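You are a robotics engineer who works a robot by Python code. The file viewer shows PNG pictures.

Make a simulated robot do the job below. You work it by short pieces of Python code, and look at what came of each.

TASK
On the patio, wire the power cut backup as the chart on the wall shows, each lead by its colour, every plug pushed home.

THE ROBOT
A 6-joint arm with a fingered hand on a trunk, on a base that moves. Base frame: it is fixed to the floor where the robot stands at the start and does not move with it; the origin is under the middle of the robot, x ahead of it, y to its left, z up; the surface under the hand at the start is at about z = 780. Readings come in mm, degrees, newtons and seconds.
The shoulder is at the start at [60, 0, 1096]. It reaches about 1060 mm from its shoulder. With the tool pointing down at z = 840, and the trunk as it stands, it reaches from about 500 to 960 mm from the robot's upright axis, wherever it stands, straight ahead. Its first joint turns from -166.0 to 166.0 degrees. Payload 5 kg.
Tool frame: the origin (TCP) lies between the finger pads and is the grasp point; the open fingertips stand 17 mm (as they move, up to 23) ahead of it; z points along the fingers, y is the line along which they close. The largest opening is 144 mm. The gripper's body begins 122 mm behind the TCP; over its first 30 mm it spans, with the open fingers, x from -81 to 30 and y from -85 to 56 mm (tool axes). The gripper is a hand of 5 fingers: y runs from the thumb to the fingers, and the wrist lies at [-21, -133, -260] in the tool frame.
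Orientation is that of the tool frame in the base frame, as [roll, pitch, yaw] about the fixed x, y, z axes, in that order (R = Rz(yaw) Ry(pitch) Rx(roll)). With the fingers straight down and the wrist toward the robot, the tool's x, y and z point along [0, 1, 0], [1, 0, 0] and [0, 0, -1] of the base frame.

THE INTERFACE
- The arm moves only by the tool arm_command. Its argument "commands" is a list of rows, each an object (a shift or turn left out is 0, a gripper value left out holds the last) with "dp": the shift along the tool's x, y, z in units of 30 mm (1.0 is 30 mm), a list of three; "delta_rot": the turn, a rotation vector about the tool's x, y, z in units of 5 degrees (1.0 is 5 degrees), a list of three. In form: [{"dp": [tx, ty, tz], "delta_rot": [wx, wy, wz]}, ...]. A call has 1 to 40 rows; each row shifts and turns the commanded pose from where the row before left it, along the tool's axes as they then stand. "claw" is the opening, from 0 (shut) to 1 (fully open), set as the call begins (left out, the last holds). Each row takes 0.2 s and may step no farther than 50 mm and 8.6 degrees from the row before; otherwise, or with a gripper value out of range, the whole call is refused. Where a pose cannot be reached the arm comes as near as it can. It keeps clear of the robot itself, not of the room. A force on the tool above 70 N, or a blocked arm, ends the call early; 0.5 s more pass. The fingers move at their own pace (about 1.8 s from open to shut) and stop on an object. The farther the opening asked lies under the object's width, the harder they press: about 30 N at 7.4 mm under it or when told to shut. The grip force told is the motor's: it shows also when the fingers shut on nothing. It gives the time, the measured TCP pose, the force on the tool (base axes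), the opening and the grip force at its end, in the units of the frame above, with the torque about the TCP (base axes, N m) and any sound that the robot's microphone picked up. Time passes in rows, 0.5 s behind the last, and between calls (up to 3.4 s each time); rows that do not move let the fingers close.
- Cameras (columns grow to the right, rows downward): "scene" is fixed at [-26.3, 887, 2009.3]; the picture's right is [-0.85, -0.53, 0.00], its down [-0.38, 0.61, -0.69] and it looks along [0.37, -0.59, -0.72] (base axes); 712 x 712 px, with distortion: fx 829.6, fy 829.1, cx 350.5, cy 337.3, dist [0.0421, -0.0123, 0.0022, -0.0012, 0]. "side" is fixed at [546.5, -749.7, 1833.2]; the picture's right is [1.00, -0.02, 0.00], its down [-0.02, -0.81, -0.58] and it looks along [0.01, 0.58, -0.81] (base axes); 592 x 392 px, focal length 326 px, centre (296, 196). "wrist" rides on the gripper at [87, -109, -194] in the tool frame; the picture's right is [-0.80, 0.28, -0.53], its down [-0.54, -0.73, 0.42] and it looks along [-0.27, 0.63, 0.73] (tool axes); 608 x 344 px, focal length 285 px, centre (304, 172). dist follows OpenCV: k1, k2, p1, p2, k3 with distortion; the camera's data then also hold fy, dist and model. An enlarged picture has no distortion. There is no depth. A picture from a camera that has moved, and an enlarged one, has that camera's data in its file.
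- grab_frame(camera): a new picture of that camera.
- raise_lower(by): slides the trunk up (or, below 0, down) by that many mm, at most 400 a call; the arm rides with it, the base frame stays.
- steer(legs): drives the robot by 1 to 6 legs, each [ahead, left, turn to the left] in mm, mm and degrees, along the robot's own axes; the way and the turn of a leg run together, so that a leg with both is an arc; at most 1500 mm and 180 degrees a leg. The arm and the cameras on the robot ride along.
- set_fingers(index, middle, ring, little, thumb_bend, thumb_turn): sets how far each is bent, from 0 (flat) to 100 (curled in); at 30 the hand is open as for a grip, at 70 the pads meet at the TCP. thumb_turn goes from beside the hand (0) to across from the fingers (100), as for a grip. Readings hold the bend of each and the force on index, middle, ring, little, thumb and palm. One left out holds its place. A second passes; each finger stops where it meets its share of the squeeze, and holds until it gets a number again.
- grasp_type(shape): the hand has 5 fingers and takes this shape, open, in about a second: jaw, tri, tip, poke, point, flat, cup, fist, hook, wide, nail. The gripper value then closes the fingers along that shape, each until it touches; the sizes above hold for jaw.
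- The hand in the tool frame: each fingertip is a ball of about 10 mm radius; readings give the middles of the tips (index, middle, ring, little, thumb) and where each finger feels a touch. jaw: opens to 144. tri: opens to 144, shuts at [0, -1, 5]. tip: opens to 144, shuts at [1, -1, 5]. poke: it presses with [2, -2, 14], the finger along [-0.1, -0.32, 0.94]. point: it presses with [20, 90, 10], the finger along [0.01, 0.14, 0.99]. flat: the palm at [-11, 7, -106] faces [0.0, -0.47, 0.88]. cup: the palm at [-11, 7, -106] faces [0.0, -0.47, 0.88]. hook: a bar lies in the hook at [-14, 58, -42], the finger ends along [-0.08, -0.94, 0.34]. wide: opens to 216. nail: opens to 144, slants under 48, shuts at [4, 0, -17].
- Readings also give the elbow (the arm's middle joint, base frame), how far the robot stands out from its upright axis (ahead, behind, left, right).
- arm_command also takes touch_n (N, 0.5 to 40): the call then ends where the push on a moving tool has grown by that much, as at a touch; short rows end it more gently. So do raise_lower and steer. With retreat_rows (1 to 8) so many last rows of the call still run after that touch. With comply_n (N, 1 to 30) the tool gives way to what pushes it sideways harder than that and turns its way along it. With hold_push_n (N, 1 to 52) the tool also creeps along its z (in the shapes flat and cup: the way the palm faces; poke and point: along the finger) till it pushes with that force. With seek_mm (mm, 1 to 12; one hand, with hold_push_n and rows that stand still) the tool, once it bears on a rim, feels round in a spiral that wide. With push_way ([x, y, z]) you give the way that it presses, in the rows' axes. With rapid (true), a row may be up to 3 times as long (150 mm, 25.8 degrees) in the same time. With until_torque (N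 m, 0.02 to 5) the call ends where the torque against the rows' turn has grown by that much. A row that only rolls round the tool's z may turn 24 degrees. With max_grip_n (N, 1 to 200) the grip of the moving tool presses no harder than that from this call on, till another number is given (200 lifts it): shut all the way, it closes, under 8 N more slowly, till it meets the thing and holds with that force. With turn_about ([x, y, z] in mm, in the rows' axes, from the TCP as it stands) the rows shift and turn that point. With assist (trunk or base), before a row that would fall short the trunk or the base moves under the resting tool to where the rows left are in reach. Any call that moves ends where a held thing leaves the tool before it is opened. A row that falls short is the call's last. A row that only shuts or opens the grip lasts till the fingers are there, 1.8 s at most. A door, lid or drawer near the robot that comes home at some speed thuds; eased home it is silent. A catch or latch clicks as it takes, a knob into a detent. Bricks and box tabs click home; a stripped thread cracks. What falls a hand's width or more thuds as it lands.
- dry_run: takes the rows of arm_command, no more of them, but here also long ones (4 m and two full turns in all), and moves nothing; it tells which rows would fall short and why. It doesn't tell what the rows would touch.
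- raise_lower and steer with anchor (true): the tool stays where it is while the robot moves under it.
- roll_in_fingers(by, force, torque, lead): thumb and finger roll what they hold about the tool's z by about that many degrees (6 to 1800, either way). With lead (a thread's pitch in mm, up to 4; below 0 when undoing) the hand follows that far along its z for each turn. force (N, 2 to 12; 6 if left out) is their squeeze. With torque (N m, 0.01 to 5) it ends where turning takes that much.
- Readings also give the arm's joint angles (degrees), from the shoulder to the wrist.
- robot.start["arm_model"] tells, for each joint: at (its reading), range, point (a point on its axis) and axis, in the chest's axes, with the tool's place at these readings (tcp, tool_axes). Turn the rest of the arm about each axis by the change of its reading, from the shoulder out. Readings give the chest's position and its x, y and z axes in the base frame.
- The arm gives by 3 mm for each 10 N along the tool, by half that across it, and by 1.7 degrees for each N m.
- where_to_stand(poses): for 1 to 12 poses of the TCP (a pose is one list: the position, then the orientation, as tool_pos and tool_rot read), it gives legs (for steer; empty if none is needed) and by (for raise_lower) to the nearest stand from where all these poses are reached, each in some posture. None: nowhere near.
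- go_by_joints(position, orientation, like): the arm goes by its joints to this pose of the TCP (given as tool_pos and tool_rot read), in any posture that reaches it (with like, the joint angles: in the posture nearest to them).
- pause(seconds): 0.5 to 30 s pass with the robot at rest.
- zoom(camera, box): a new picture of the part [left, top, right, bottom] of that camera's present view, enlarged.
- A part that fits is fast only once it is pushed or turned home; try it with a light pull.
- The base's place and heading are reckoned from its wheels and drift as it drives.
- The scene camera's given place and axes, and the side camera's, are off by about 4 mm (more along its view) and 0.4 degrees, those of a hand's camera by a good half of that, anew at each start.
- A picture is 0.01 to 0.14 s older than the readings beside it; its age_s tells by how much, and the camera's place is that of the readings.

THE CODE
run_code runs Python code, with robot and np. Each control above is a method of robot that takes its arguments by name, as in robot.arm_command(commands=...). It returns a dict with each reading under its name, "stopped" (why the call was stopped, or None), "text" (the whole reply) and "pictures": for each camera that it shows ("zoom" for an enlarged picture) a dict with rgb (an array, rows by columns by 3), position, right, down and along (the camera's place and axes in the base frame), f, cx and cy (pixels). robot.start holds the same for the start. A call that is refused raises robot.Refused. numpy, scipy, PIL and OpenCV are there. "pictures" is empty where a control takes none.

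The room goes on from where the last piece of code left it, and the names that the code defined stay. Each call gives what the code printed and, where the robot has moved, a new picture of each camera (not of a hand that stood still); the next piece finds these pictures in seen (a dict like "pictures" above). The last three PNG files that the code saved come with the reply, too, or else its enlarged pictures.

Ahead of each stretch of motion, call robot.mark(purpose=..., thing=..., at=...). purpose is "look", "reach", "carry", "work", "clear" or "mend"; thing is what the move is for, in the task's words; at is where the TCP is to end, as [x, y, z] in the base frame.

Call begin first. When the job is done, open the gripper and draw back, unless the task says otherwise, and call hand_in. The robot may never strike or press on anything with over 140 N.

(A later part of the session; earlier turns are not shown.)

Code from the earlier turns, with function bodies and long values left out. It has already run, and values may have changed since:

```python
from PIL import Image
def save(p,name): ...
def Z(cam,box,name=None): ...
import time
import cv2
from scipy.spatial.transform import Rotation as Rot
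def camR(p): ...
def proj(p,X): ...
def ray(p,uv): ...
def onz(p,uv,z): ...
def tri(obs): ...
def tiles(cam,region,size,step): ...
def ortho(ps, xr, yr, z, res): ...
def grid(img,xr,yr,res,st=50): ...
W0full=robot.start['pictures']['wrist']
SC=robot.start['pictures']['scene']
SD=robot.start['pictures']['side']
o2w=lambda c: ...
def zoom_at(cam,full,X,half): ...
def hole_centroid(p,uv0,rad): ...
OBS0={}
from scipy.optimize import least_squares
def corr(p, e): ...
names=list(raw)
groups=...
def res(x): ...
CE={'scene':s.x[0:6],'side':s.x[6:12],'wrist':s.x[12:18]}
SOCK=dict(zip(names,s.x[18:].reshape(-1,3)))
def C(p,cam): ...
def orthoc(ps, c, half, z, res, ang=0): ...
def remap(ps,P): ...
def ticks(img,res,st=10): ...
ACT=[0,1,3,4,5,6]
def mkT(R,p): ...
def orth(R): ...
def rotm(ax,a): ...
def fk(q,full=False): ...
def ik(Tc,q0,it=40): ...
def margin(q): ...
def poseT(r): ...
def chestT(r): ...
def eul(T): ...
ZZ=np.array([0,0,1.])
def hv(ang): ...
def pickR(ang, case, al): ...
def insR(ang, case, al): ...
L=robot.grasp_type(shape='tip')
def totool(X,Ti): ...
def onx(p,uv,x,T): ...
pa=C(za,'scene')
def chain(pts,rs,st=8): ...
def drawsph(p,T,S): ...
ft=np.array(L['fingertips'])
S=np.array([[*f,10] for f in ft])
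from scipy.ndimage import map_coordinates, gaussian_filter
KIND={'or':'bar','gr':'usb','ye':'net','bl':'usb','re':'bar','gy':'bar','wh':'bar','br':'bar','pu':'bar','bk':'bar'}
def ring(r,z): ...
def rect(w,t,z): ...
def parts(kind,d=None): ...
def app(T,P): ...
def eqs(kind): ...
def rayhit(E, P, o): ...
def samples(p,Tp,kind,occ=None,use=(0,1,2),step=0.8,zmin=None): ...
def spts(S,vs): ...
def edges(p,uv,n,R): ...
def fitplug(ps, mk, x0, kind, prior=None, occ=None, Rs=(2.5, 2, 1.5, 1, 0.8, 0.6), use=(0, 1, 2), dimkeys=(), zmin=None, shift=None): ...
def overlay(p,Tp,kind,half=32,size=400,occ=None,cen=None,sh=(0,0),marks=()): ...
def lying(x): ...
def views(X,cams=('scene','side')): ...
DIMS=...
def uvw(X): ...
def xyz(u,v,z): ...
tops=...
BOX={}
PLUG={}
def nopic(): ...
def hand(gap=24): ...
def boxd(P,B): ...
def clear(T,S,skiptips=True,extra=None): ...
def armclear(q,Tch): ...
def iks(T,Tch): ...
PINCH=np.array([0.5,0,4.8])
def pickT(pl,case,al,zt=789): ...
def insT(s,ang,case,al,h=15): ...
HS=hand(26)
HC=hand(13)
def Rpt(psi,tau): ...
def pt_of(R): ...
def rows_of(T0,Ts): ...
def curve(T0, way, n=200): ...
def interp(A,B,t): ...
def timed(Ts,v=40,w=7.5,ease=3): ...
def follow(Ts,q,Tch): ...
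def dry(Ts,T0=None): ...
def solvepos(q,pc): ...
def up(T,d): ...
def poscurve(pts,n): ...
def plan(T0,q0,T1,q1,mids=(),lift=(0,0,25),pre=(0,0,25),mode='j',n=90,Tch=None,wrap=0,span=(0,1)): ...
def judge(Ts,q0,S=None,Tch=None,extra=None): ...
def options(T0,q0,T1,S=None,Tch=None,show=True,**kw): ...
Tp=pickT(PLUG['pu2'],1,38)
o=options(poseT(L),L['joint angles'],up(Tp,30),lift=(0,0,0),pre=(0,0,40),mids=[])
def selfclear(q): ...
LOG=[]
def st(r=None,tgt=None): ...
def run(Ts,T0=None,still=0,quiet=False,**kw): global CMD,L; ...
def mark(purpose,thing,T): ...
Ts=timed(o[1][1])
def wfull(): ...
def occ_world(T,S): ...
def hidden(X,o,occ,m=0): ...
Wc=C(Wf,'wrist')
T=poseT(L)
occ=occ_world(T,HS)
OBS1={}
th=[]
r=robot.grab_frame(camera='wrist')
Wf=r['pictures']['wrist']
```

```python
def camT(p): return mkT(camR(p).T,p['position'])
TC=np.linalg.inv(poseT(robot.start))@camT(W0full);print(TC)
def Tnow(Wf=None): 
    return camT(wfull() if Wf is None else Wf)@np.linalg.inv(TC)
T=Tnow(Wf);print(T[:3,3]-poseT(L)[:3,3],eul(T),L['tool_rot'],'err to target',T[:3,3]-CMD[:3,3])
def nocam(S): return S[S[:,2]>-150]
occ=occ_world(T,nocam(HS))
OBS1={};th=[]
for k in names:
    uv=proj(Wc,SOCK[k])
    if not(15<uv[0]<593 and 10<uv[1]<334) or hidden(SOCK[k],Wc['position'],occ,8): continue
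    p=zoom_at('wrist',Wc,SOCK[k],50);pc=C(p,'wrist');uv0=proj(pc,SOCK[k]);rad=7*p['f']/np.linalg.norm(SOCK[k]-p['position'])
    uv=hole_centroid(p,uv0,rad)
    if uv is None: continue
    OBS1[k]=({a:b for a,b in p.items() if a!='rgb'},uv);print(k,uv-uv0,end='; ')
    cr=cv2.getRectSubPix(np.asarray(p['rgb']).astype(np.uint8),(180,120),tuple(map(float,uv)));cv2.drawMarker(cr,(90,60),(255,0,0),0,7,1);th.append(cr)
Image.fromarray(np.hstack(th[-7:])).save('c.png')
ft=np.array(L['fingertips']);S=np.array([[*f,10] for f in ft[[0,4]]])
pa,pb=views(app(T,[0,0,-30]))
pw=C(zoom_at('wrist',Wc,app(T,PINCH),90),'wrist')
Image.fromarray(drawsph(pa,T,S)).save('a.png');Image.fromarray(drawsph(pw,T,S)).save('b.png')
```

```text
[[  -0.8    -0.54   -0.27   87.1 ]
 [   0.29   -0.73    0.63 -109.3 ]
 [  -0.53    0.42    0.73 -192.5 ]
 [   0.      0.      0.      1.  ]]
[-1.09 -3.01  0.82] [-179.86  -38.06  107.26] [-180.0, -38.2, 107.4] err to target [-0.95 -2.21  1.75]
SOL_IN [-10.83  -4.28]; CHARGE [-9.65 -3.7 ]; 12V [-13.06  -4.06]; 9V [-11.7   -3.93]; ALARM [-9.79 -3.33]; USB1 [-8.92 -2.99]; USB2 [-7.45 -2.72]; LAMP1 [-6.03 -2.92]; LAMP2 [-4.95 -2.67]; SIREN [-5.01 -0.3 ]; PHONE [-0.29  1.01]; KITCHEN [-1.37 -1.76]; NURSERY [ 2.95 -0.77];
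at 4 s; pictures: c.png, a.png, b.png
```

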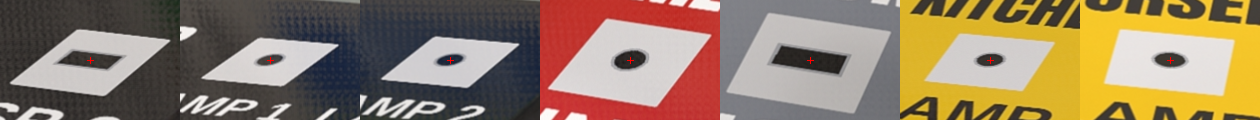

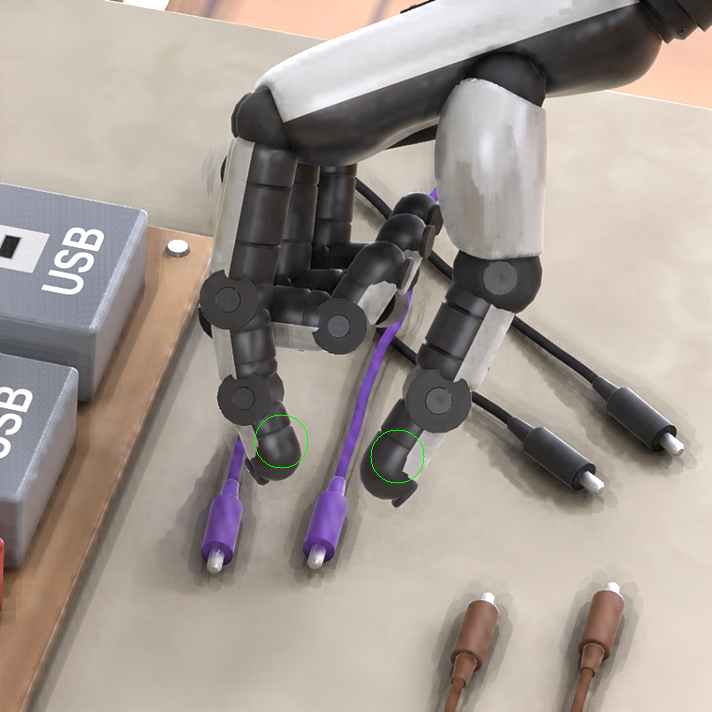

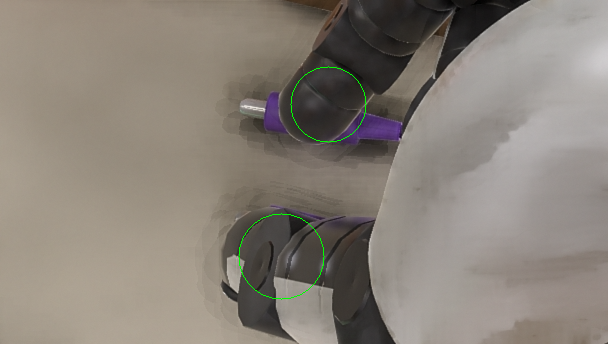

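```python
WV=[{k:OBS0[k]['wrist'] for k in names if 'wrist' in OBS0[k]},OBS1]
def bundle(WV,sv=(0.4,0.06)):
    nv=len(WV)
    def res(x):
        E={'scene':x[0:6],'side':x[6:12],'wrist':x[12:18]}; P=dict(zip(names,x[18:78].reshape(-1,3)));N=x[78:].reshape(-1,6); r=[]
        for cam in('scene','side'):
            for k in names:
                p,uv=OBS0[k][cam];r+=list((fastproj(p,E[cam],P[k])-uv)/0.4)
        for ob,nz in zip(WV,N):
            for k,(p,uv) in ob.items(): r+=list((fastproj(p,E['wrist']+nz,P[k])-uv)/0.5)
            r+=list(nz/np.repeat(sv,3))
        for cam,s in(('scene',1),('side',1),('wrist',.55)): r+=list(E[cam]/(s*np.array([3,3,5,.3,.3,.3])))
        for g in groups:
            for k in g[1:]: r.append((P[k][2]-P[g[0]][2])/0.05)
        return np.array(r)
    s=least_squares(res,np.r_[CE['scene'],CE['side'],CE['wrist'],np.array([SOCK[k] for k in names]).ravel(),np.zeros(6*nv)],loss='soft_l1')
    print(s.x[:18].reshape(3,6),s.x[78:].reshape(-1,6),np.sqrt(np.mean(s.fun**2)),sep='\n')
    return {'scene':s.x[0:6],'side':s.x[6:12],'wrist':s.x[12:18]},dict(zip(names,s.x[18:78].reshape(-1,3)))
def fastproj(p,e,X):
    if '_R' not in p: p['_R']=camR(p)
    c=p['_R']@(X-p['position'])-e[:3];w=np.radians(e[3:6]);c1=np.array([w[1]*c[2]-w[2]*c[1],w[2]*c[0]-w[0]*c[2],w[0]*c[1]-w[1]*c[0]]);c=c-c1+0.5*np.array([w[1]*c1[2]-w[2]*c1[1],w[2]*c1[0]-w[0]*c1[2],w[0]*c1[1]-w[1]*c1[0]])
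    return np.array([p['f']*c[0]/c[2]+p['cx'],p['f']*c[1]/c[2]+p['cy']])
CE2,SOCK2=bundle(WV)
for k in['PANEL','F_POW','ALARM','SIREN','CAMERA','NURSERY']: print(k,SOCK2[k],SOCK2[k]-SOCK[k])
nopic()
```

```text
[[ 7.03  2.31  3.51  0.05  0.08  0.15]
 [ 0.3   4.25 -0.91 -0.26  0.19  0.06]
 [ 3.85 -0.73  0.34  0.    0.08  0.01]]
[[ 0.01  0.18 -0.24 -0.05 -0.01  0.01]
 [ 0.08 -0.23  0.25  0.05  0.02 -0.01]]
0.3738091664180017
PANEL [640.61 377.63 830.41] [-0.58 -4.22  0.7 ]
F_POW [502.41 372.65 825.43] [-0.47 -4.25  0.64]
ALARM [639.39 -35.62 855.7 ] [-0.1  -3.96  0.61]
SIREN [ 664.35 -251.09  825.82] [ 0.05 -3.78  0.67]
CAMERA [ 714.76 -444.58  825.78] [ 0.32 -3.83  0.62]
NURSERY [ 839.08 -386.4   830.68] [ 0.17 -3.75  0.78]
at 4 s; pictures: n.png
```

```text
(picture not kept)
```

```python
CEold=CE;CE=CE2;SOCK=SOCK2;SCc=C(SC,'scene');SDc=C(SD,'side')
TC[:3,3]=[87,-109.2,-193.8]
T=Tnow(Wf);Wc=C(Wf,'wrist')
pa,pb=views(app(T,[0,0,-10]))
pw=C(zoom_at('wrist',Wc,app(T,PINCH),50),'wrist')
def crop(im,p,X,half,size):
    c=proj(p,X);sc=p['f']/np.linalg.norm(p['position']-X);k=size/(2*half*sc)
    return cv2.warpAffine(im,np.array([[k,0,size/2-k*c[0]],[0,k,size/2-k*c[1]]]),(size,size),flags=cv2.INTER_CUBIC)
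X=app(T,PINCH)
Image.fromarray(np.hstack([crop(drawsph(p,T,S),p,X,45,450) for p in(pa,pb,pw)])).save('a.png')
```

```text
at 4 s; pictures: a.png
```

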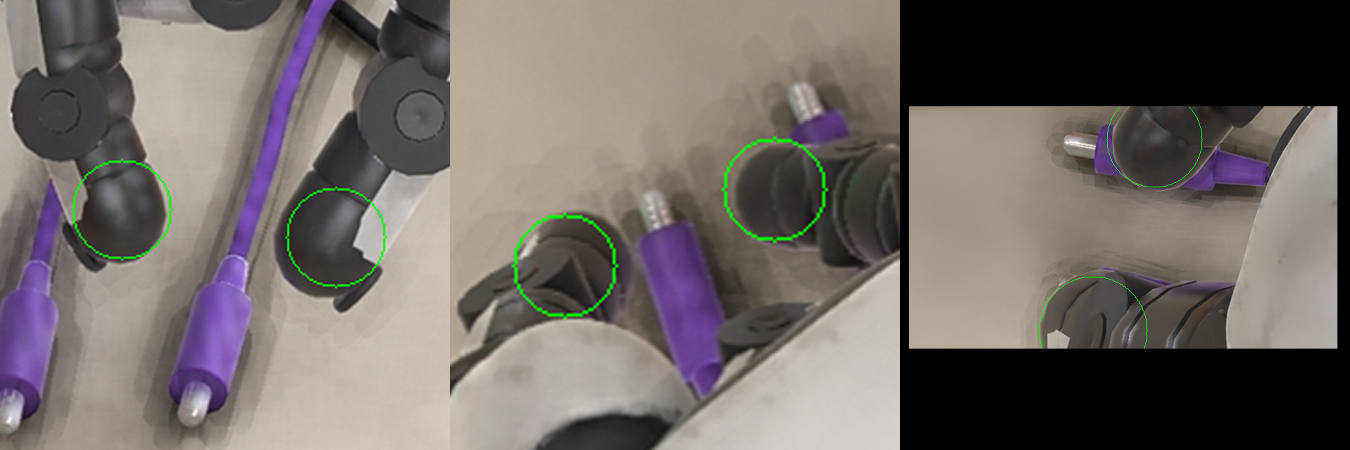

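```python
U=SOCK['CAMERA']-SOCK['F_POW'];U[2]=0;U/=np.linalg.norm(U);V=np.array([-U[1],U[0],0]);VA=np.degrees(np.arctan2(V[1],V[0]))
for k,(z,cs) in tops.items():
    P=uvw([onz(SCc,proj(SC,o2w(c)),z+0.6) for c in cs]);BOX[k]=np.array([[P[:,0].min(),P[:,1].min(),740],[P[:,0].max(),P[:,1].max(),z+0.6 if k!='TABLE' else 780]])
for k in PLUG: PLUG[k][:3]+=[0,-3.9,0.6]
ZT=780.
def fitlying(k,x0=None,cams=('scene','side'),extra=(),free=False,occ=None,save=None,Rs=(2.5,1.5,1,0.6)):
    kind=KIND[k[:2]];x0=PLUG[k] if x0 is None else np.array(x0,float);z=ZT+DIMS[kind]['t']/2
    ps=views(np.array([x0[0],x0[1],z]),cams)+list(extra)
    pr=(lambda v:[(v[2]-z)/3,v[4]/8,v[5]/(0.1 if kind=='bar' else 10)]) if free else (lambda v:[(v[2]-z)/0.3,v[4]/0.5,v[5]/0.1])
    xx,Tp,q,sh=fitplug(ps,lying,[x0[0],x0[1],z,x0[3],0,0],kind,prior=pr,occ=occ,Rs=Rs)
    print(k,xx,uvw(xx[:3]),q)
    im=np.hstack([overlay(p,Tp,kind,size=300,occ=occ) for p in ps])
    if save: Image.fromarray(im).save(save)
    return xx,im
xx,im=fitlying('pu2',free=True,occ=occ_world(T,nocam(HS)),save='a.png')
PLUG['pu2']=xx[:4]
```

```text
pu2 [ 556.14 -408.99  784.61  107.3     0.52    0.  ] [535.71 435.41 784.61] [(101, 0.99), (93, 1.0)]
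at 4 s; pictures: a.png
```

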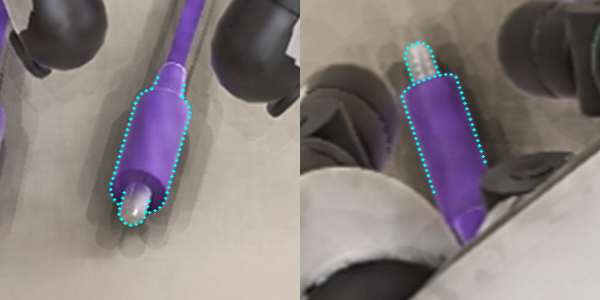

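```python
PINCH=np.array([0.2,-0.5,4.7]);ZT=778.8
Tp=pickT(PLUG['pu2'],1,38,zt=786)
T=Tnow()
Ts=[up(Tp,h) for h in(26,20,15,12,9,7,5,3,1.5,0)]
mark('reach','purple lead, first plug',up(Tp,3))
run(Ts,T0=T,touch_n=2.5)
print(L['text'][:200]);T=Tnow();print(app(T,PINCH))
pa,pb=views(app(T,PINCH));pw=C(zoom_at('wrist',C(wfull(),'wrist'),app(T,PINCH),80),'wrist')
ft=np.array(L['fingertips']);S=np.array([[*f,10] for f in ft[[0,4]]]);X=app(T,PINCH)
Image.fromarray(np.hstack([crop(drawsph(p,T,S),p,X,40,400) for p in(pa,pb,pw)])).save('a.png')
```

```text
t6.2 pinch[ 559.2 -405.9  794.1] psi/tau[17.5 38.2] F[0.2, -0.4, 0.2] Tq[0.0, 0.0, -0.01] gap20.4 grip0.0 ff[0.0, 0.1, 0.1, 0.1, 0.0] tips[[0.5, 20.6, 5.4], [-0.3, -22.2, 3.9]] q[  56   81   31   10  112 -105] err[3.1 3.1 8.1] [0.1 0.2 0.2] STOP:stopped in row 7: the force on the tool changed by as much as was asked; the commanded pose now lies on the row's line, as far along as the tool got {"joints allow a turn about the tool's z of": [140.0, 0.0], 'stopped in row 7': "the force on the tool changed by as much as was asked; the commanded pose now lies on the row's line, as far along as the tool got"}
t: 6.2
tool_pos: [560.6, -408.7, 797.7]
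tool_rot: [-179.8, -38.2, 107.4]
force: [0.2, -0.4, 0.2]
ft_torque: [0.0, 0.0, -0.01]
finger_gap: 20.4
grasp_force: 0.0
shape: tip
bend: [63.0, 93.0, 95.0, 96.0
[ 557.93 -407.15  794.31]
at 6 s; pictures: scene, wrist, side, a.png
```

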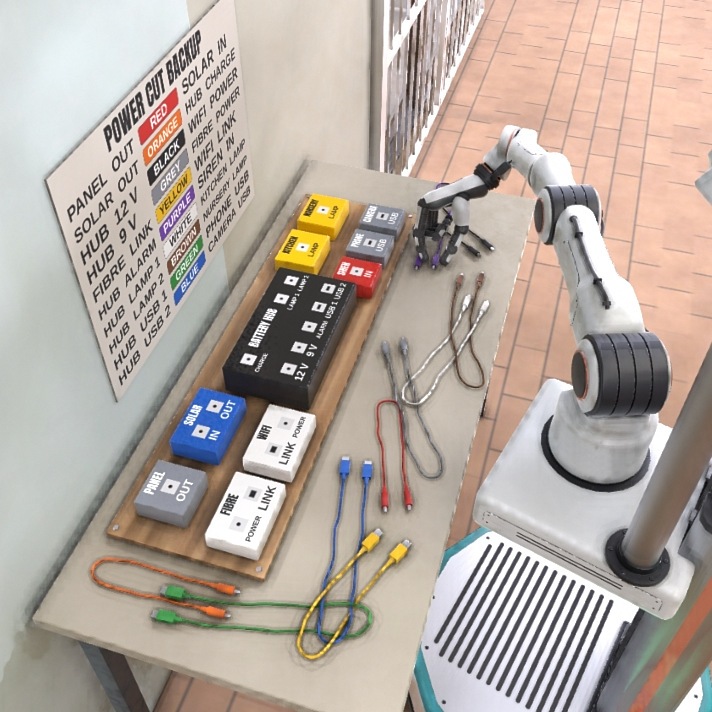

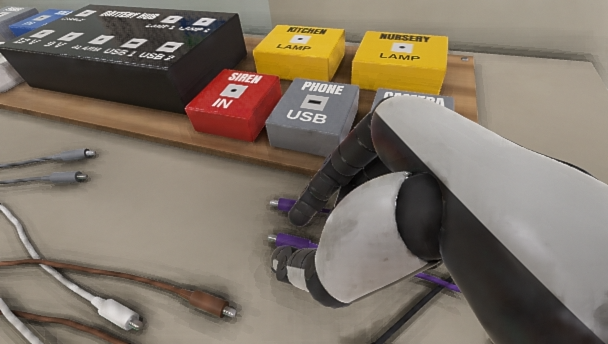

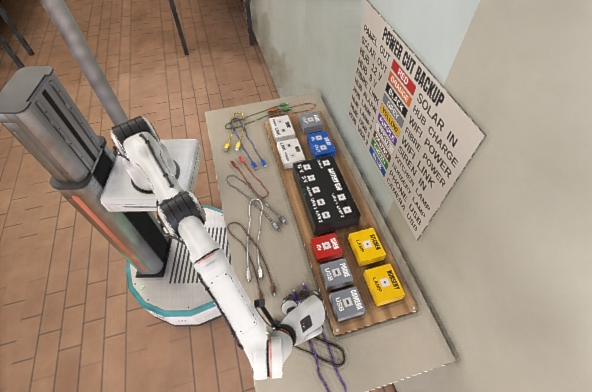

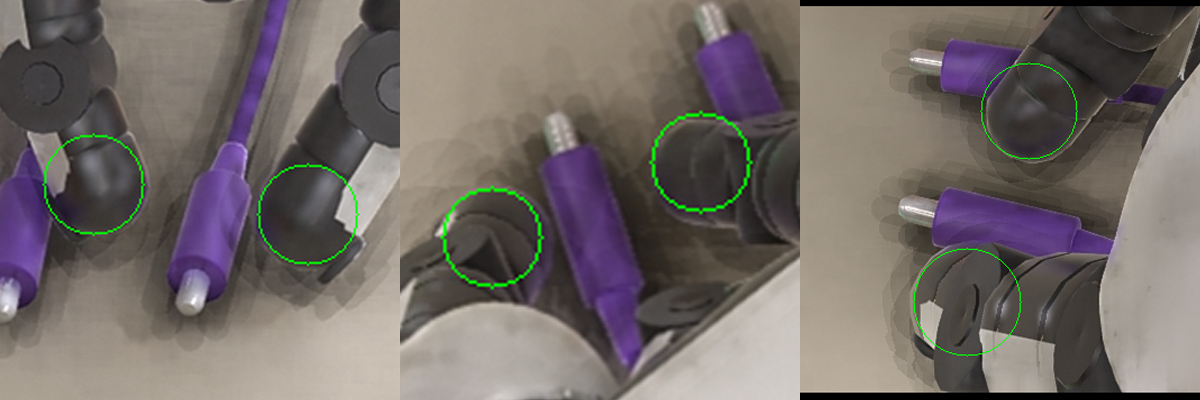

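```python
PLATE=28.
def plate_samples(k,n=10):
    t=(np.arange(n)+0.5)/n*1.6-0.8;P=[];N=[]
    for a,b in((U,V),(V,U),(-U,V),(-V,U)):
        P.append(a[None]*0.5+t[:,None]*b*0.5);N.append(np.tile(a,(n,1)))
    return np.vstack(P),np.vstack(N)
def pnp(Wf=None,guess=None,S=None,size=False,verbose=True,Rs=(6,4,2.5,1.5,0.8),save=None,maxd=650):
    # returns the world pose of the tool, and a function that registers any wrist picture of this stand
    Wf=wfull() if Wf is None else Wf;Wc=C(Wf,'wrist');G0=np.eye(4) if guess is None else guess
    def reg(p,G):
        q=C(p,'wrist');M=G@camT(q);q['position']=M[:3,3];q['right'],q['down'],q['along']=M[:3,:3].T;return q
    W=reg(Wf,G0);T=G0@Tnow(Wf);occ=occ_world(T,nocam(HS if S is None else S));vis=[]
    for k in names:
        uv=proj(W,SOCK[k]);d=SOCK[k]-W['position']
        if d@W['along']<50 or np.linalg.norm(d)>maxd or -d[2]/np.linalg.norm(d)<0.1: continue
        if not(8<uv[0]<600 and 6<uv[1]<338) or hidden(SOCK[k],W['position'],occ,4): continue
        ts=np.linspace(0.03,1,40)[:,None];pts=uvw(SOCK[k]-d*ts)
        if any((boxd(pts,B)<-0.5).any() for b,B in BOX.items() if b not in('WALL','TABLE')): continue
        vis.append(k)
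    pics=[];todo=list(vis)
    while todo:
        k=todo[0];p=zoom_at('wrist',W,SOCK[k],85);pr=reg(p,G0);got=[j for j in todo if j==k or (np.abs(proj(pr,SOCK[j])-[304,172])<[245,130]).all()]
        pics.append((p,got));todo=[j for j in todo if j not in got]
    c0=app(T,PINCH);x=np.r_[np.zeros(6),PLATE]
    def Gx(x):
        R=Rot.from_rotvec(np.radians(x[3:6])).as_matrix();return mkT(R,c0-R@c0+x[:3])@G0
    PP,NN=plate_samples(None);base=[reg(p,np.eye(4)) for p,_ in pics]
    for R in Rs:
        data=[];Gi=np.linalg.inv(Gx(x))
        for pr,(p,got) in zip(base,pics):
            for k in got:
                P=SOCK[k]+PP*x[6];uv=proj(pr,app(Gi,P));tg=proj(pr,app(Gi,P+np.cross(ZZ,NN)))-uv;n=np.c_[tg[:,1],-tg[:,0]];n/=np.linalg.norm(n,axis=1)[:,None]
                nn=((proj(pr,app(Gi,P+NN))-uv)*n).sum(1);n*=np.sign(nn)[:,None]
                sc=pr['f']/np.linalg.norm(SOCK[k]-W['position']);d,w=edges_signed(pr,uv,n,max(2,R*sc),k in('F_POW','F_LINK','W_LINK','W_POW'));data.append((pr,k,uv+d[:,None]*n,n,w))
        def f(x):
            Gi=np.linalg.inv(Gx(x));r=np.concatenate([((proj(pr,app(Gi,SOCK[k]+PP*x[6]))-tg)*n).sum(1)*w/max(0.4,R*0.5) for pr,k,tg,n,w in data]+[np.zeros(1)])
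            return np.r_[np.sign(r)*np.sqrt(np.log1p(r*r)),x[:3]/3,x[3:6]/0.3,(x[6]-PLATE)/(1 if size else 0.03)]
        s=least_squares(f,x,max_nfev=12);x=s.x
    G=Gx(x);Gi=np.linalg.inv(G);good={k:round(float(np.mean((np.abs(((proj(pr,app(Gi,SOCK[k]+PP*x[6]))-tg)*n).sum(1))<0.9)&(w>0.3))),1) for pr,k,tg,n,w in data}
    sd=np.sqrt(np.diag(np.linalg.inv(s.jac.T@s.jac)))
    if verbose: print('pnp',x,'sd',sd[:3],good)
    return G@Tnow(Wf),(lambda p:reg(p,G)),G
def edges_signed(p,uv,n,R,inv=False):
    if '_g' not in p: p['_g']=gaussian_filter(np.asarray(p['rgb']).astype(np.float32),(0.8,0.8,0))
    g=p['_g'].min(-1) if '_m' not in p else p['_m'];p['_m']=g
    s=np.arange(-R-1,R+1.01,0.25);xy=uv[:,None]+s[None,:,None]*n[:,None];pr=map_coordinates(g,[xy[...,1],xy[...,0]],order=1,mode='nearest')
    gm=np.clip((pr[:,:-8]-pr[:,8:])/2*(-1 if inv else 1),0,None);s=s[4:-4];j=(gm*np.exp(-s**2/(2*(R*1.2)**2))).argmax(1);H,W=g.shape
    ins=(uv[:,0]>R)&(uv[:,0]<W-R)&(uv[:,1]>R)&(uv[:,1]<H-R)
    return s[j],np.clip(gm[np.arange(len(j)),j]/(4 if inv else 8),0,1)*ins*((j>0)&(j<len(s)-1))
t0=time.time();Tw,REG,G=pnp(size=True);print(time.time()-t0,app(Tw,PINCH),pt_of(Tw[:3,:3]))
X=app(Tw,PINCH)
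pa=C(zoom_at('scene',SCc,X,59),'scene');pw=REG(zoom_at('wrist',REG(wfull()),app(Tw,[0,-20,5]),50))
Image.fromarray(np.hstack([crop(np.asarray(pa['rgb']).astype(np.uint8),pa,X,42,700),crop(np.asarray(pw['rgb']).astype(np.uint8),pw,app(Tw,[0,-20,5]),25,700)])).save('a.png')
```

```text
pnp [-0.88 -0.98  1.17 -0.11 -0.01  0.12 25.4 ] sd [0.06 0.05 0.06] {'CHARGE': 1.0, '12V': 1.0, '9V': 1.0, 'ALARM': 1.0, 'USB1': 1.0, 'USB2': 1.0, 'LAMP1': 1.0, 'LAMP2': 1.0, 'SIREN': 1.0, 'PHONE': 1.0, 'KITCHEN': 1.0, 'NURSERY': 1.0}
5.169787168502808 [ 557.05 -408.13  795.49] (np.float64(17.384107123015184), np.float64(38.0823793245587))
at 6 s; pictures: a.png
```

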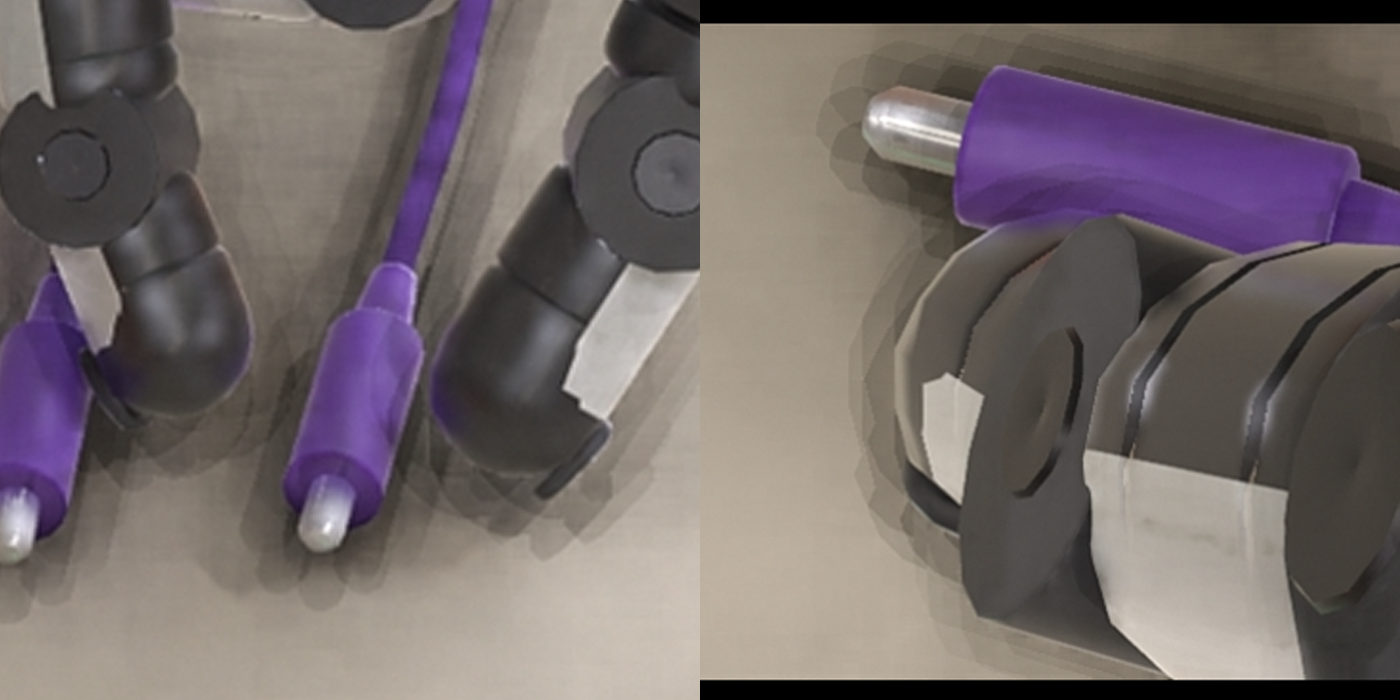

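```python
PLATE=25.4
Tp=pickT(PLUG['pu2'],1,38,zt=787)
Ts=[interp(Tw,Tp,t) for t in np.linspace(0,1,8)[1:]]
run(Ts,T0=Tw,touch_n=4)
print(L['text']);
Tw,REG,G=pnp();print(app(Tw,PINCH))
X=app(Tw,PINCH)
pa,pb=views(X);
Image.fromarray(np.hstack([crop(np.asarray(p['rgb']).astype(np.uint8),p,X,50,600) for p in(pa,pb)])).save('a.png')
```

```text
t7.6 pinch[ 557.7 -407.1  794.9] psi/tau[17.5 38.2] F[-0.1, 0.1, 0.6] Tq[-0.01, 0.0, -0.01] gap21.5 grip0.1 ff[0.0, 0.0, 0.1, 0.1, 0.0] tips[[0.5, 20.6, 5.4], [-0.5, -22.0, 4.0]] q[  56   82   31    9  112 -105] err[1.6 1.9 7.9] [0.1 0.2 0.2] STOP:stopped in row 4: the force on the tool changed by as much as was asked; the commanded pose now lies on the row's line, as far along as the tool got {"joints allow a turn about the tool's z of": [140.0, 0.0], 'stopped in row 4': "the force on the tool changed by as much as was asked; the commanded pose now lies on the row's line, as far along as the tool got"}
t: 7.6
tool_pos: [559.1, -409.9, 798.5]
tool_rot: [-179.8, -38.2, 107.4]
force: [-0.1, 0.1, 0.6]
ft_torque: [-0.01, 0.0, -0.01]
finger_gap: 21.5
grasp_force: 0.1
shape: tip
bend: [63.0, 93.0, 95.0, 96.0, 64.0, 100.0]
finger forces: [0.0, 0.0, 0.1, 0.1, 0.0, 0.0]
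fingertips: [[0.5, 20.6, 5.4], [-11.7, -5.1, -67.0], [-35.1, -9.2, -78.7], [-51.9, -10.5, -88.0], [-0.5, -22.0, 4.0]]
joint angles: [55.5, 81.7, 0.0, 30.6, 9.3, 112.2, -105.2]
elbow: [260.4, -295.6, 1110.1]
joints allow a turn about the tool's z of: [140.0, 0.0]
trunk travel left (down, up): [-505.0, 85.0]
robot x, y, heading: [-1.2, -2.7, 0.3]
stands out: [647.0, 319.0, 319.0, 682.0]
chest position: [0.6, -1.8, 1097.3]
chest axes: [[1.0, 0.0001, -0.0005], [-0.0001, 1.0, 0.0007], [0.0005, -0.0007, 1.0]]
stopped in row 4: the force on the tool changed by as much as was asked; the commanded pose now lies on the row's line, as far along as the tool got
pnp [-1.   -1.08  1.2  -0.12 -0.02  0.11 25.39] sd [0.06 0.05 0.06] {'CHARGE': 1.0, '12V': 1.0, '9V': 1.0, 'ALARM': 1.0, 'USB1': 1.0, 'USB2': 1.0, 'LAMP1': 1.0, 'LAMP2': 1.0, 'SIREN': 1.0, 'PHONE': 1.0, 'KITCHEN': 1.0, 'NURSERY': 1.0}
[ 557.39 -408.75  795.29]
at 8 s; pictures: scene, wrist, side, a.png
```

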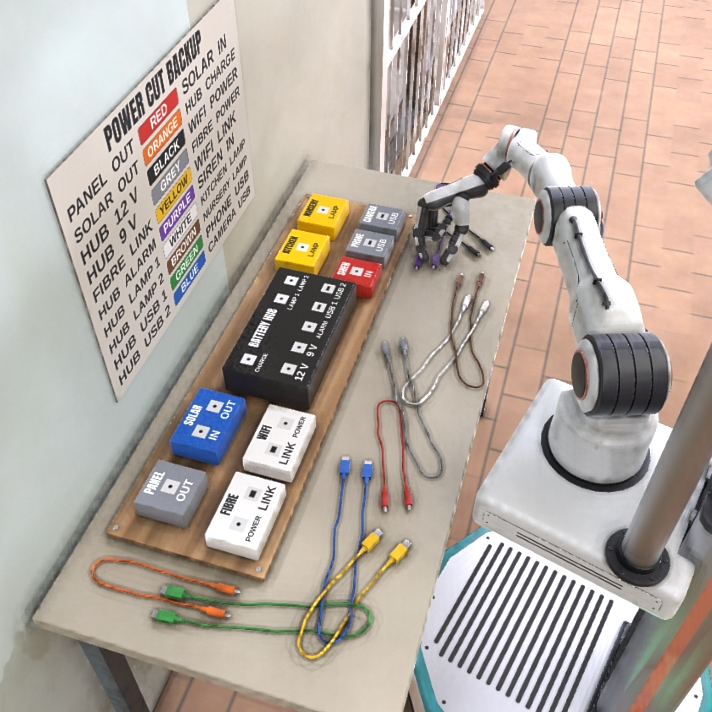

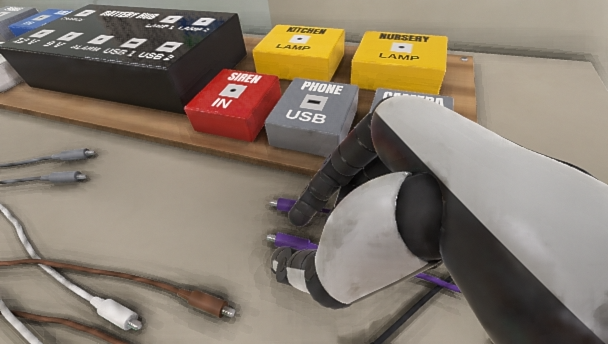

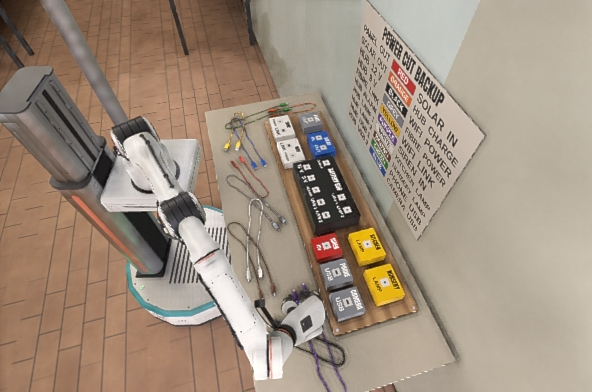

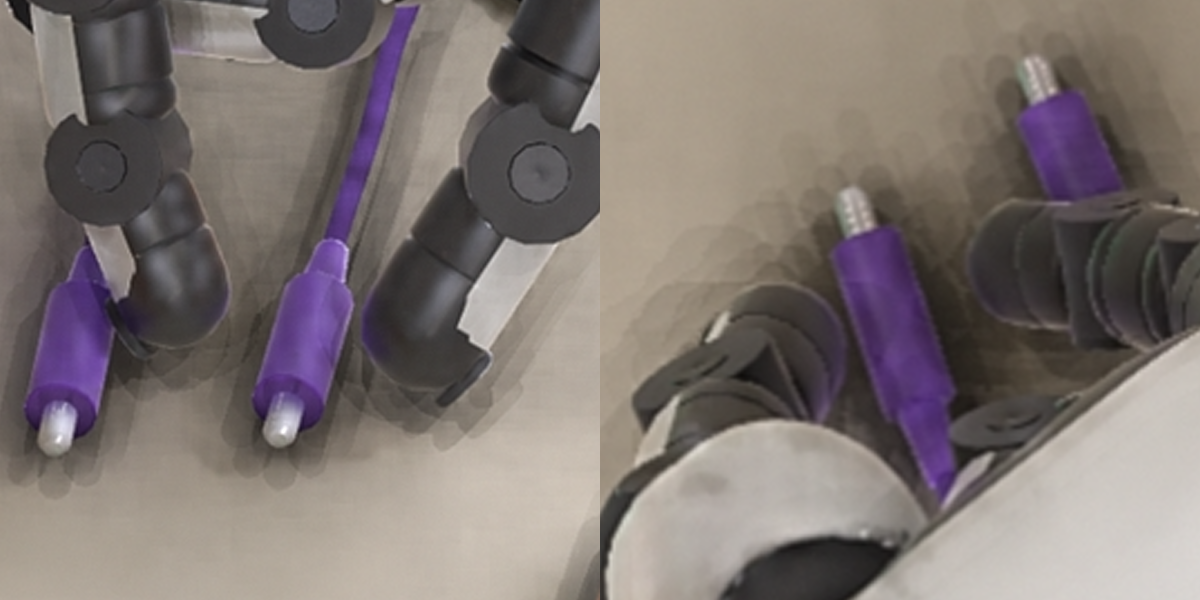

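```python
mark('reach','purple lead, first plug',Tw)
run([Tw]*4,T0=Tw,claw=0,max_grip_n=12)
print(L['text'])
Tw,REG,G=pnp(verbose=False);print(app(Tw,PINCH))
X=app(Tw,PINCH)
def three(X,half=35,size=500,fn=None):
    pa,pb=views(X);pw=REG(zoom_at('wrist',REG(wfull()),X,75))
    Image.fromarray(np.hstack([crop(np.asarray(p['rgb']).astype(np.uint8),p,X,half,size) for p in(pa,pb,pw)])).save(fn or 'a.png');return pa,pb,pw
three(X-[0,0,5]);
```

```text
t9.3 pinch[ 556.6 -406.6  797.1] psi/tau[17.4 38.2] F[-0.7, 0.0, 4.2] Tq[0.01, 0.05, 0.03] gap2.7 grip4.6 ff[3.9, 0.0, 0.1, 0.0, 3.6] tips[[1.7, 7.7, 5.1], [0.7, -9.7, 3.2]] q[  56   81   31   10  112 -105] err[-0.8  2.1  1.8] [ 0.1 -0.   0. ]  {'mean force': [-0.14, 0.06, 1.33], 'touch': [[-1.7, 1.8, 9.5], None, None, None, [-3.2, -4.4, 9.1]], "joints allow a turn about the tool's z of": [140.0, 0.0]}
t: 9.3
tool_pos: [558.0, -409.4, 800.7]
tool_rot: [-180.0, -38.2, 107.4]
force: [-0.7, 0.0, 4.2]
mean force: [-0.14, 0.06, 1.33]
ft_torque: [0.01, 0.05, 0.03]
finger_gap: 2.7
grasp_force: 4.6
shape: tip
bend: [70.0, 96.0, 98.0, 99.0, 69.0, 100.0]
finger forces: [3.9, 0.0, 0.1, 0.0, 3.6, 0.0]
fingertips: [[1.7, 7.7, 5.1], [-11.4, -5.6, -74.0], [-35.1, -8.7, -84.2], [-52.7, -9.8, -93.2], [0.7, -9.7, 3.2]]
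touch: [[-1.7, 1.8, 9.5], -, -, -, [-3.2, -4.4, 9.1]]
joint angles: [55.5, 81.4, 0.0, 30.9, 9.5, 112.2, -105.2]
elbow: [257.6, -295.5, 1110.5]
joints allow a turn about the tool's z of: [140.0, 0.0]
trunk travel left (down, up): [-505.0, 85.0]
robot x, y, heading: [-1.2, -2.7, 0.3]
stands out: [647.0, 319.0, 319.0, 682.0]
chest position: [0.5, -1.7, 1097.4]
chest axes: [[1.0, 0.0, -0.0004], [0.0, 1.0, 0.0006], [0.0004, -0.0006, 1.0]]
[ 557.42 -408.48  796.75]
at 9 s; pictures: scene, wrist, side, a.png
```

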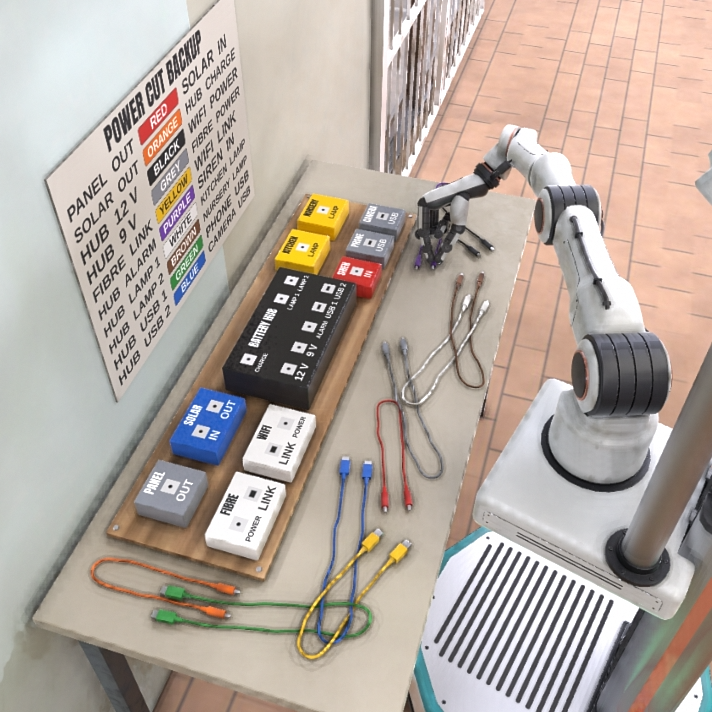

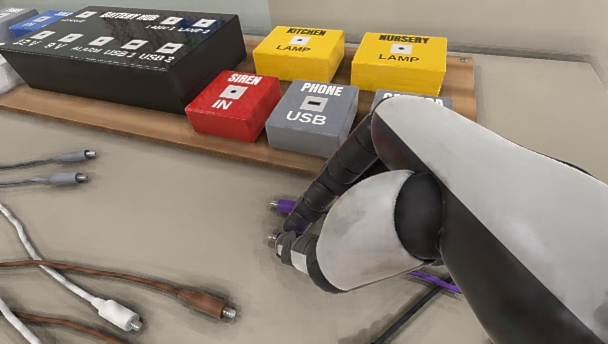

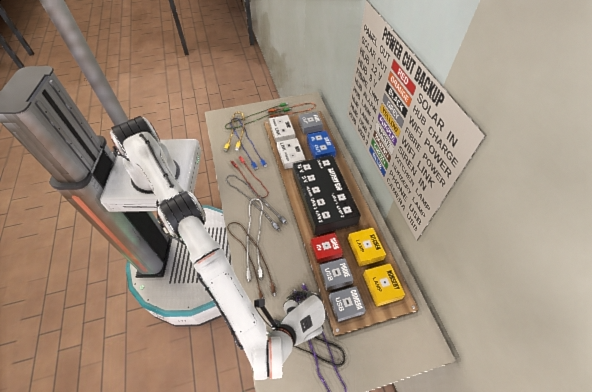

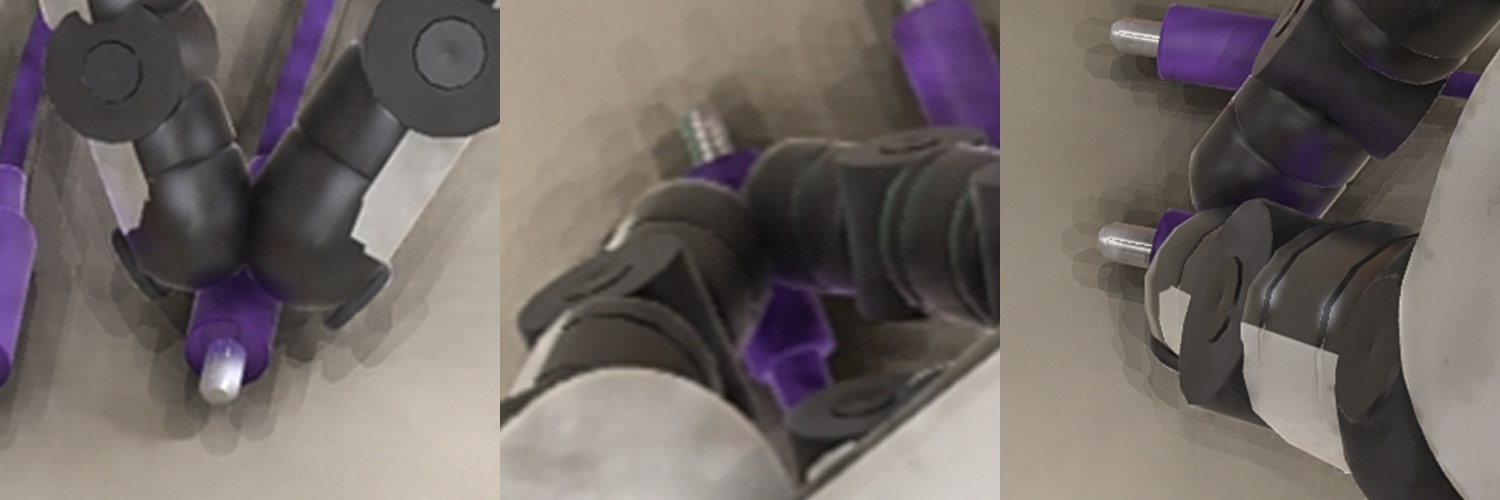

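```python
mark('mend','purple lead, first plug',Tp)
T1=pickT(PLUG['pu2'],1,33,zt=796)
run([interp(Tw,T1,t) for t in(0.3,0.7,1)],T0=Tw,claw=22/144)
def down_in(T): return [float(a) for a in T[:3,:3].T@(-ZZ)]
run([T1]*7,T0=T1,hold_push_n=3,push_way=down_in(T1))
Tw,REG,G=pnp(verbose=False);print(app(Tw,PINCH),L['fingertips'],L['bend'])
X=app(Tw,PINCH);three(X,half=60);
```

```text
t10.4 pinch[ 556.1 -406.4  793.6] psi/tau[17.4 33.1] F[-0.9, -0.5, 0.0] Tq[-0.02, 0.0, 0.01] gap24.2 grip0.0 ff[0.0, 0.0, 0.1, 0.1, 0.6] tips[[1.1, 21.6, 4.6], [1.1, -20.8, 3.6]] q[  55   73   44   14  101 -107] err[-0.   2.5 -2.4] [ 0.2 -0.3  0.1]  {'touch': [None, None, None, None, [-8.4, -23.2, 15.3]], "joints allow a turn about the tool's z of": [150.0, -10.0]}
t12.3 pinch[ 556.6 -406.6  794. ] psi/tau[17.3 33.1] F[0.5, -0.1, 2.6] Tq[-0.01, 0.06, 0.01] gap22.7 grip0.0 ff[0.0, 0.0, 0.0, 0.0, 2.6] tips[[0.2, 22.4, 6.8], [-0.2, -22.3, 3.7]] q[  55   73   44   14  101 -107] err[ 0.5  2.3 -2. ] [ 0.2 -0.2  0. ]  {'mean force': [0.0, -0.66, 3.3], 'touch': [None, None, None, None, [-7.9, -23.7, 16.1]], "joints allow a turn about the tool's z of": [150.0, -10.0]}
[ 555.74 -408.39  794.69] [[0.2, 22.4, 6.8], [-11.7, -4.2, -66.8], [-34.3, -10.5, -78.0], [-51.9, -10.8, -87.9], [-0.2, -22.3, 3.7]] [63.0, 93.0, 95.0, 96.0, 64.0, 100.0]
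at 12 s; pictures: scene, wrist, side, a.png
```

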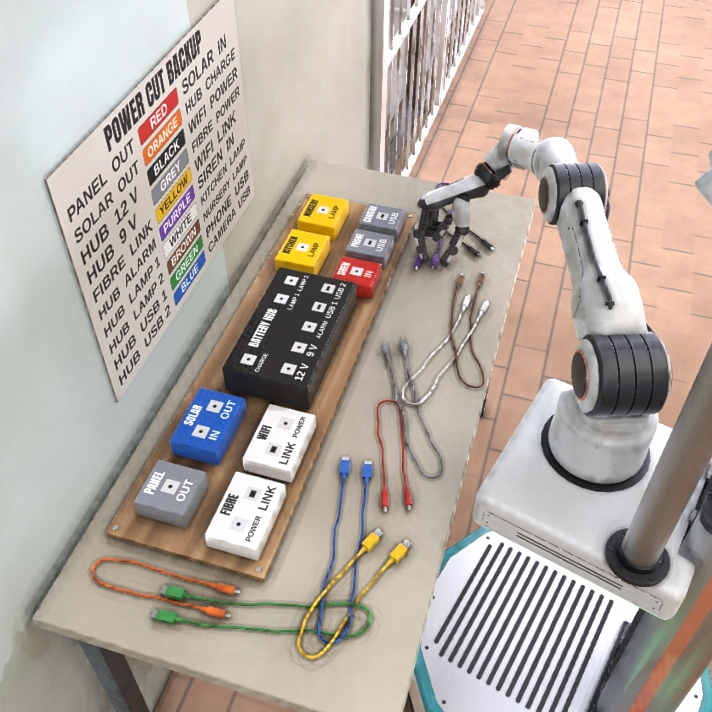

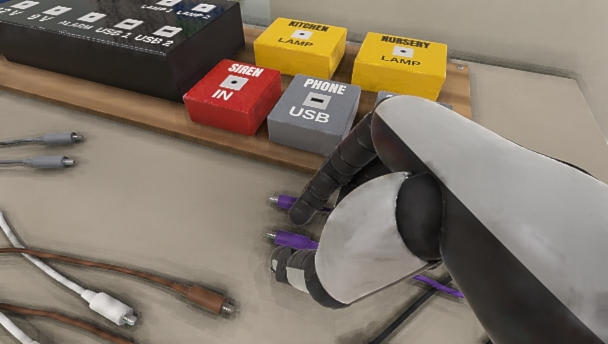

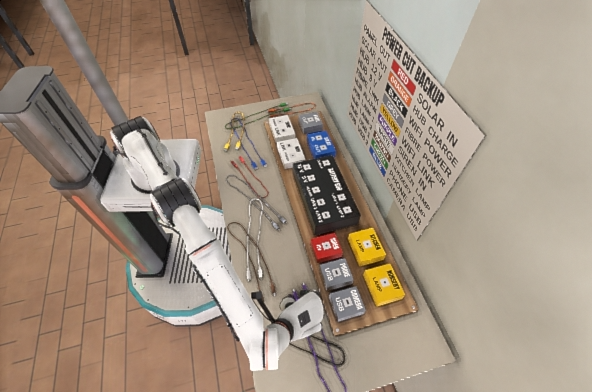

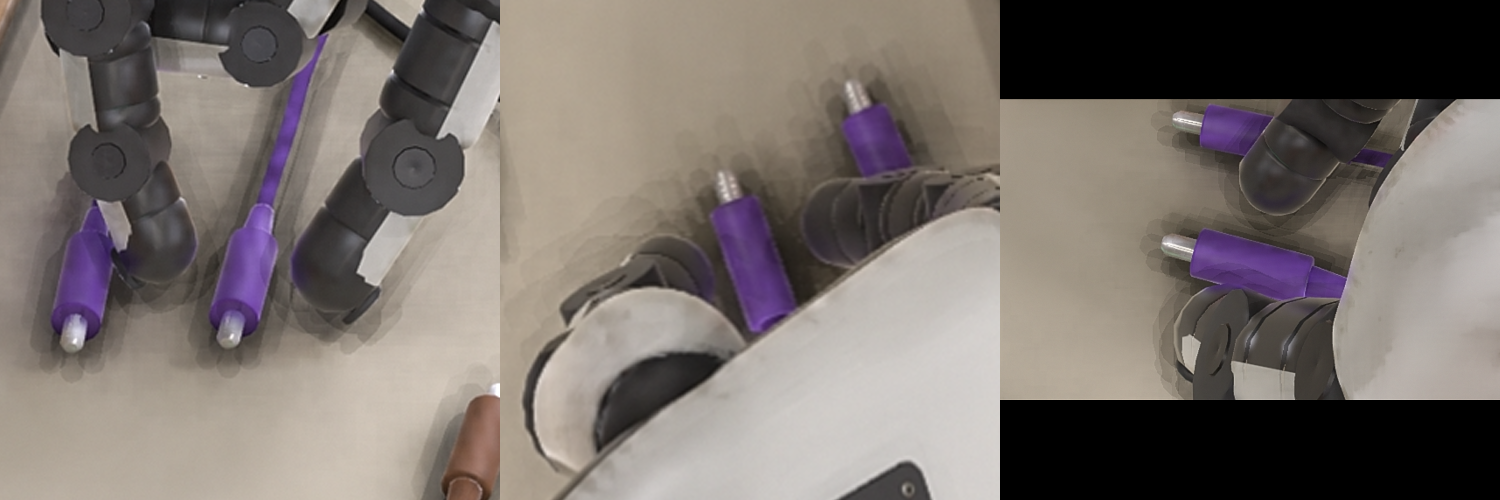

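```python
T1=up(pickT(PLUG['pu2'],1,30,zt=795),45)
mark('mend','purple lead, first plug',T1)
run(timed([interp(Tw,T1,t) for t in np.linspace(0,1,10)],ease=2),T0=Tw)
L=robot.grasp_type(shape='nail');print(L['fingertips'],L['bend'])
T2=up(T1,-25)
run(timed([interp(T1,T2,t) for t in np.linspace(0,1,10)],v=4,ease=2),T0=T1,claw=22/144)
Tw,REG,G=pnp(verbose=False);print(app(Tw,PINCH),L['fingertips'],L['bend'])
ft=np.array(L['fingertips']);S=np.array([[*f,10] for f in ft]);X=app(Tw,[0,0,-30])
pa,pb=views(X);pw=REG(zoom_at('wrist',REG(wfull()),X,90))
Image.fromarray(drawsph(pa,Tw,S)).save('a.png');Image.fromarray(np.vstack([drawsph(pb,Tw,S),drawsph(pw,Tw,S)[:,:592]])).save('b.png')
```

```text
t13.3 pinch[ 557.6 -405.6  838.5] psi/tau[17.2 29.9] F[1.4, 0.8, 1.0] Tq[-0.04, -0.03, 0.02] gap22.6 grip0.0 ff[0.0, 0.0, 0.1, 0.1, 0.0] tips[[0.2, 22.4, 6.8], [-0.2, -22.3, 3.7]] q[  55   65   52   15   98 -106] err[ 1.4  3.4 -1.5] [-0.1  0.1 -0.1]  {"joints allow a turn about the tool's z of": [150.0, -20.0]}
[[0.7, 81.3, 3.9], [-11.7, -4.2, -66.8], [-34.3, -10.5, -78.0], [-51.9, -10.8, -87.9], [0.4, -81.9, 3.1]] [31.0, 93.0, 95.0, 96.0, 34.0, 98.0]
t16.6 pinch[ 556.7 -406.6  813.7] psi/tau[17.3 29.7] F[0.8, -0.5, 0.5] Tq[-0.02, -0.01, -0.03] gap28.4 grip0.2 ff[0.1, 0.1, 0.0, 0.0, 0.1] tips[[2.8, 22.2, -14.4], [3.0, -26.2, -17.1]] q[  55   67   52   16   96 -107] err[ 0.5  2.5 -1.3] [-0.3 -0.1 -0. ]  {"joints allow a turn about the tool's z of": [150.0, -20.0]}
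[ 555.8  -408.62  814.05] [[2.8, 22.2, -14.4], [-11.7, -4.2, -66.8], [-34.3, -10.5, -78.0], [-51.9, -10.8, -87.9], [3.0, -26.2, -17.1]] [72.0, 93.0, 95.0, 96.0, 50.0, 100.0]
at 17 s; pictures: scene, wrist, side, a.png, b.png
```

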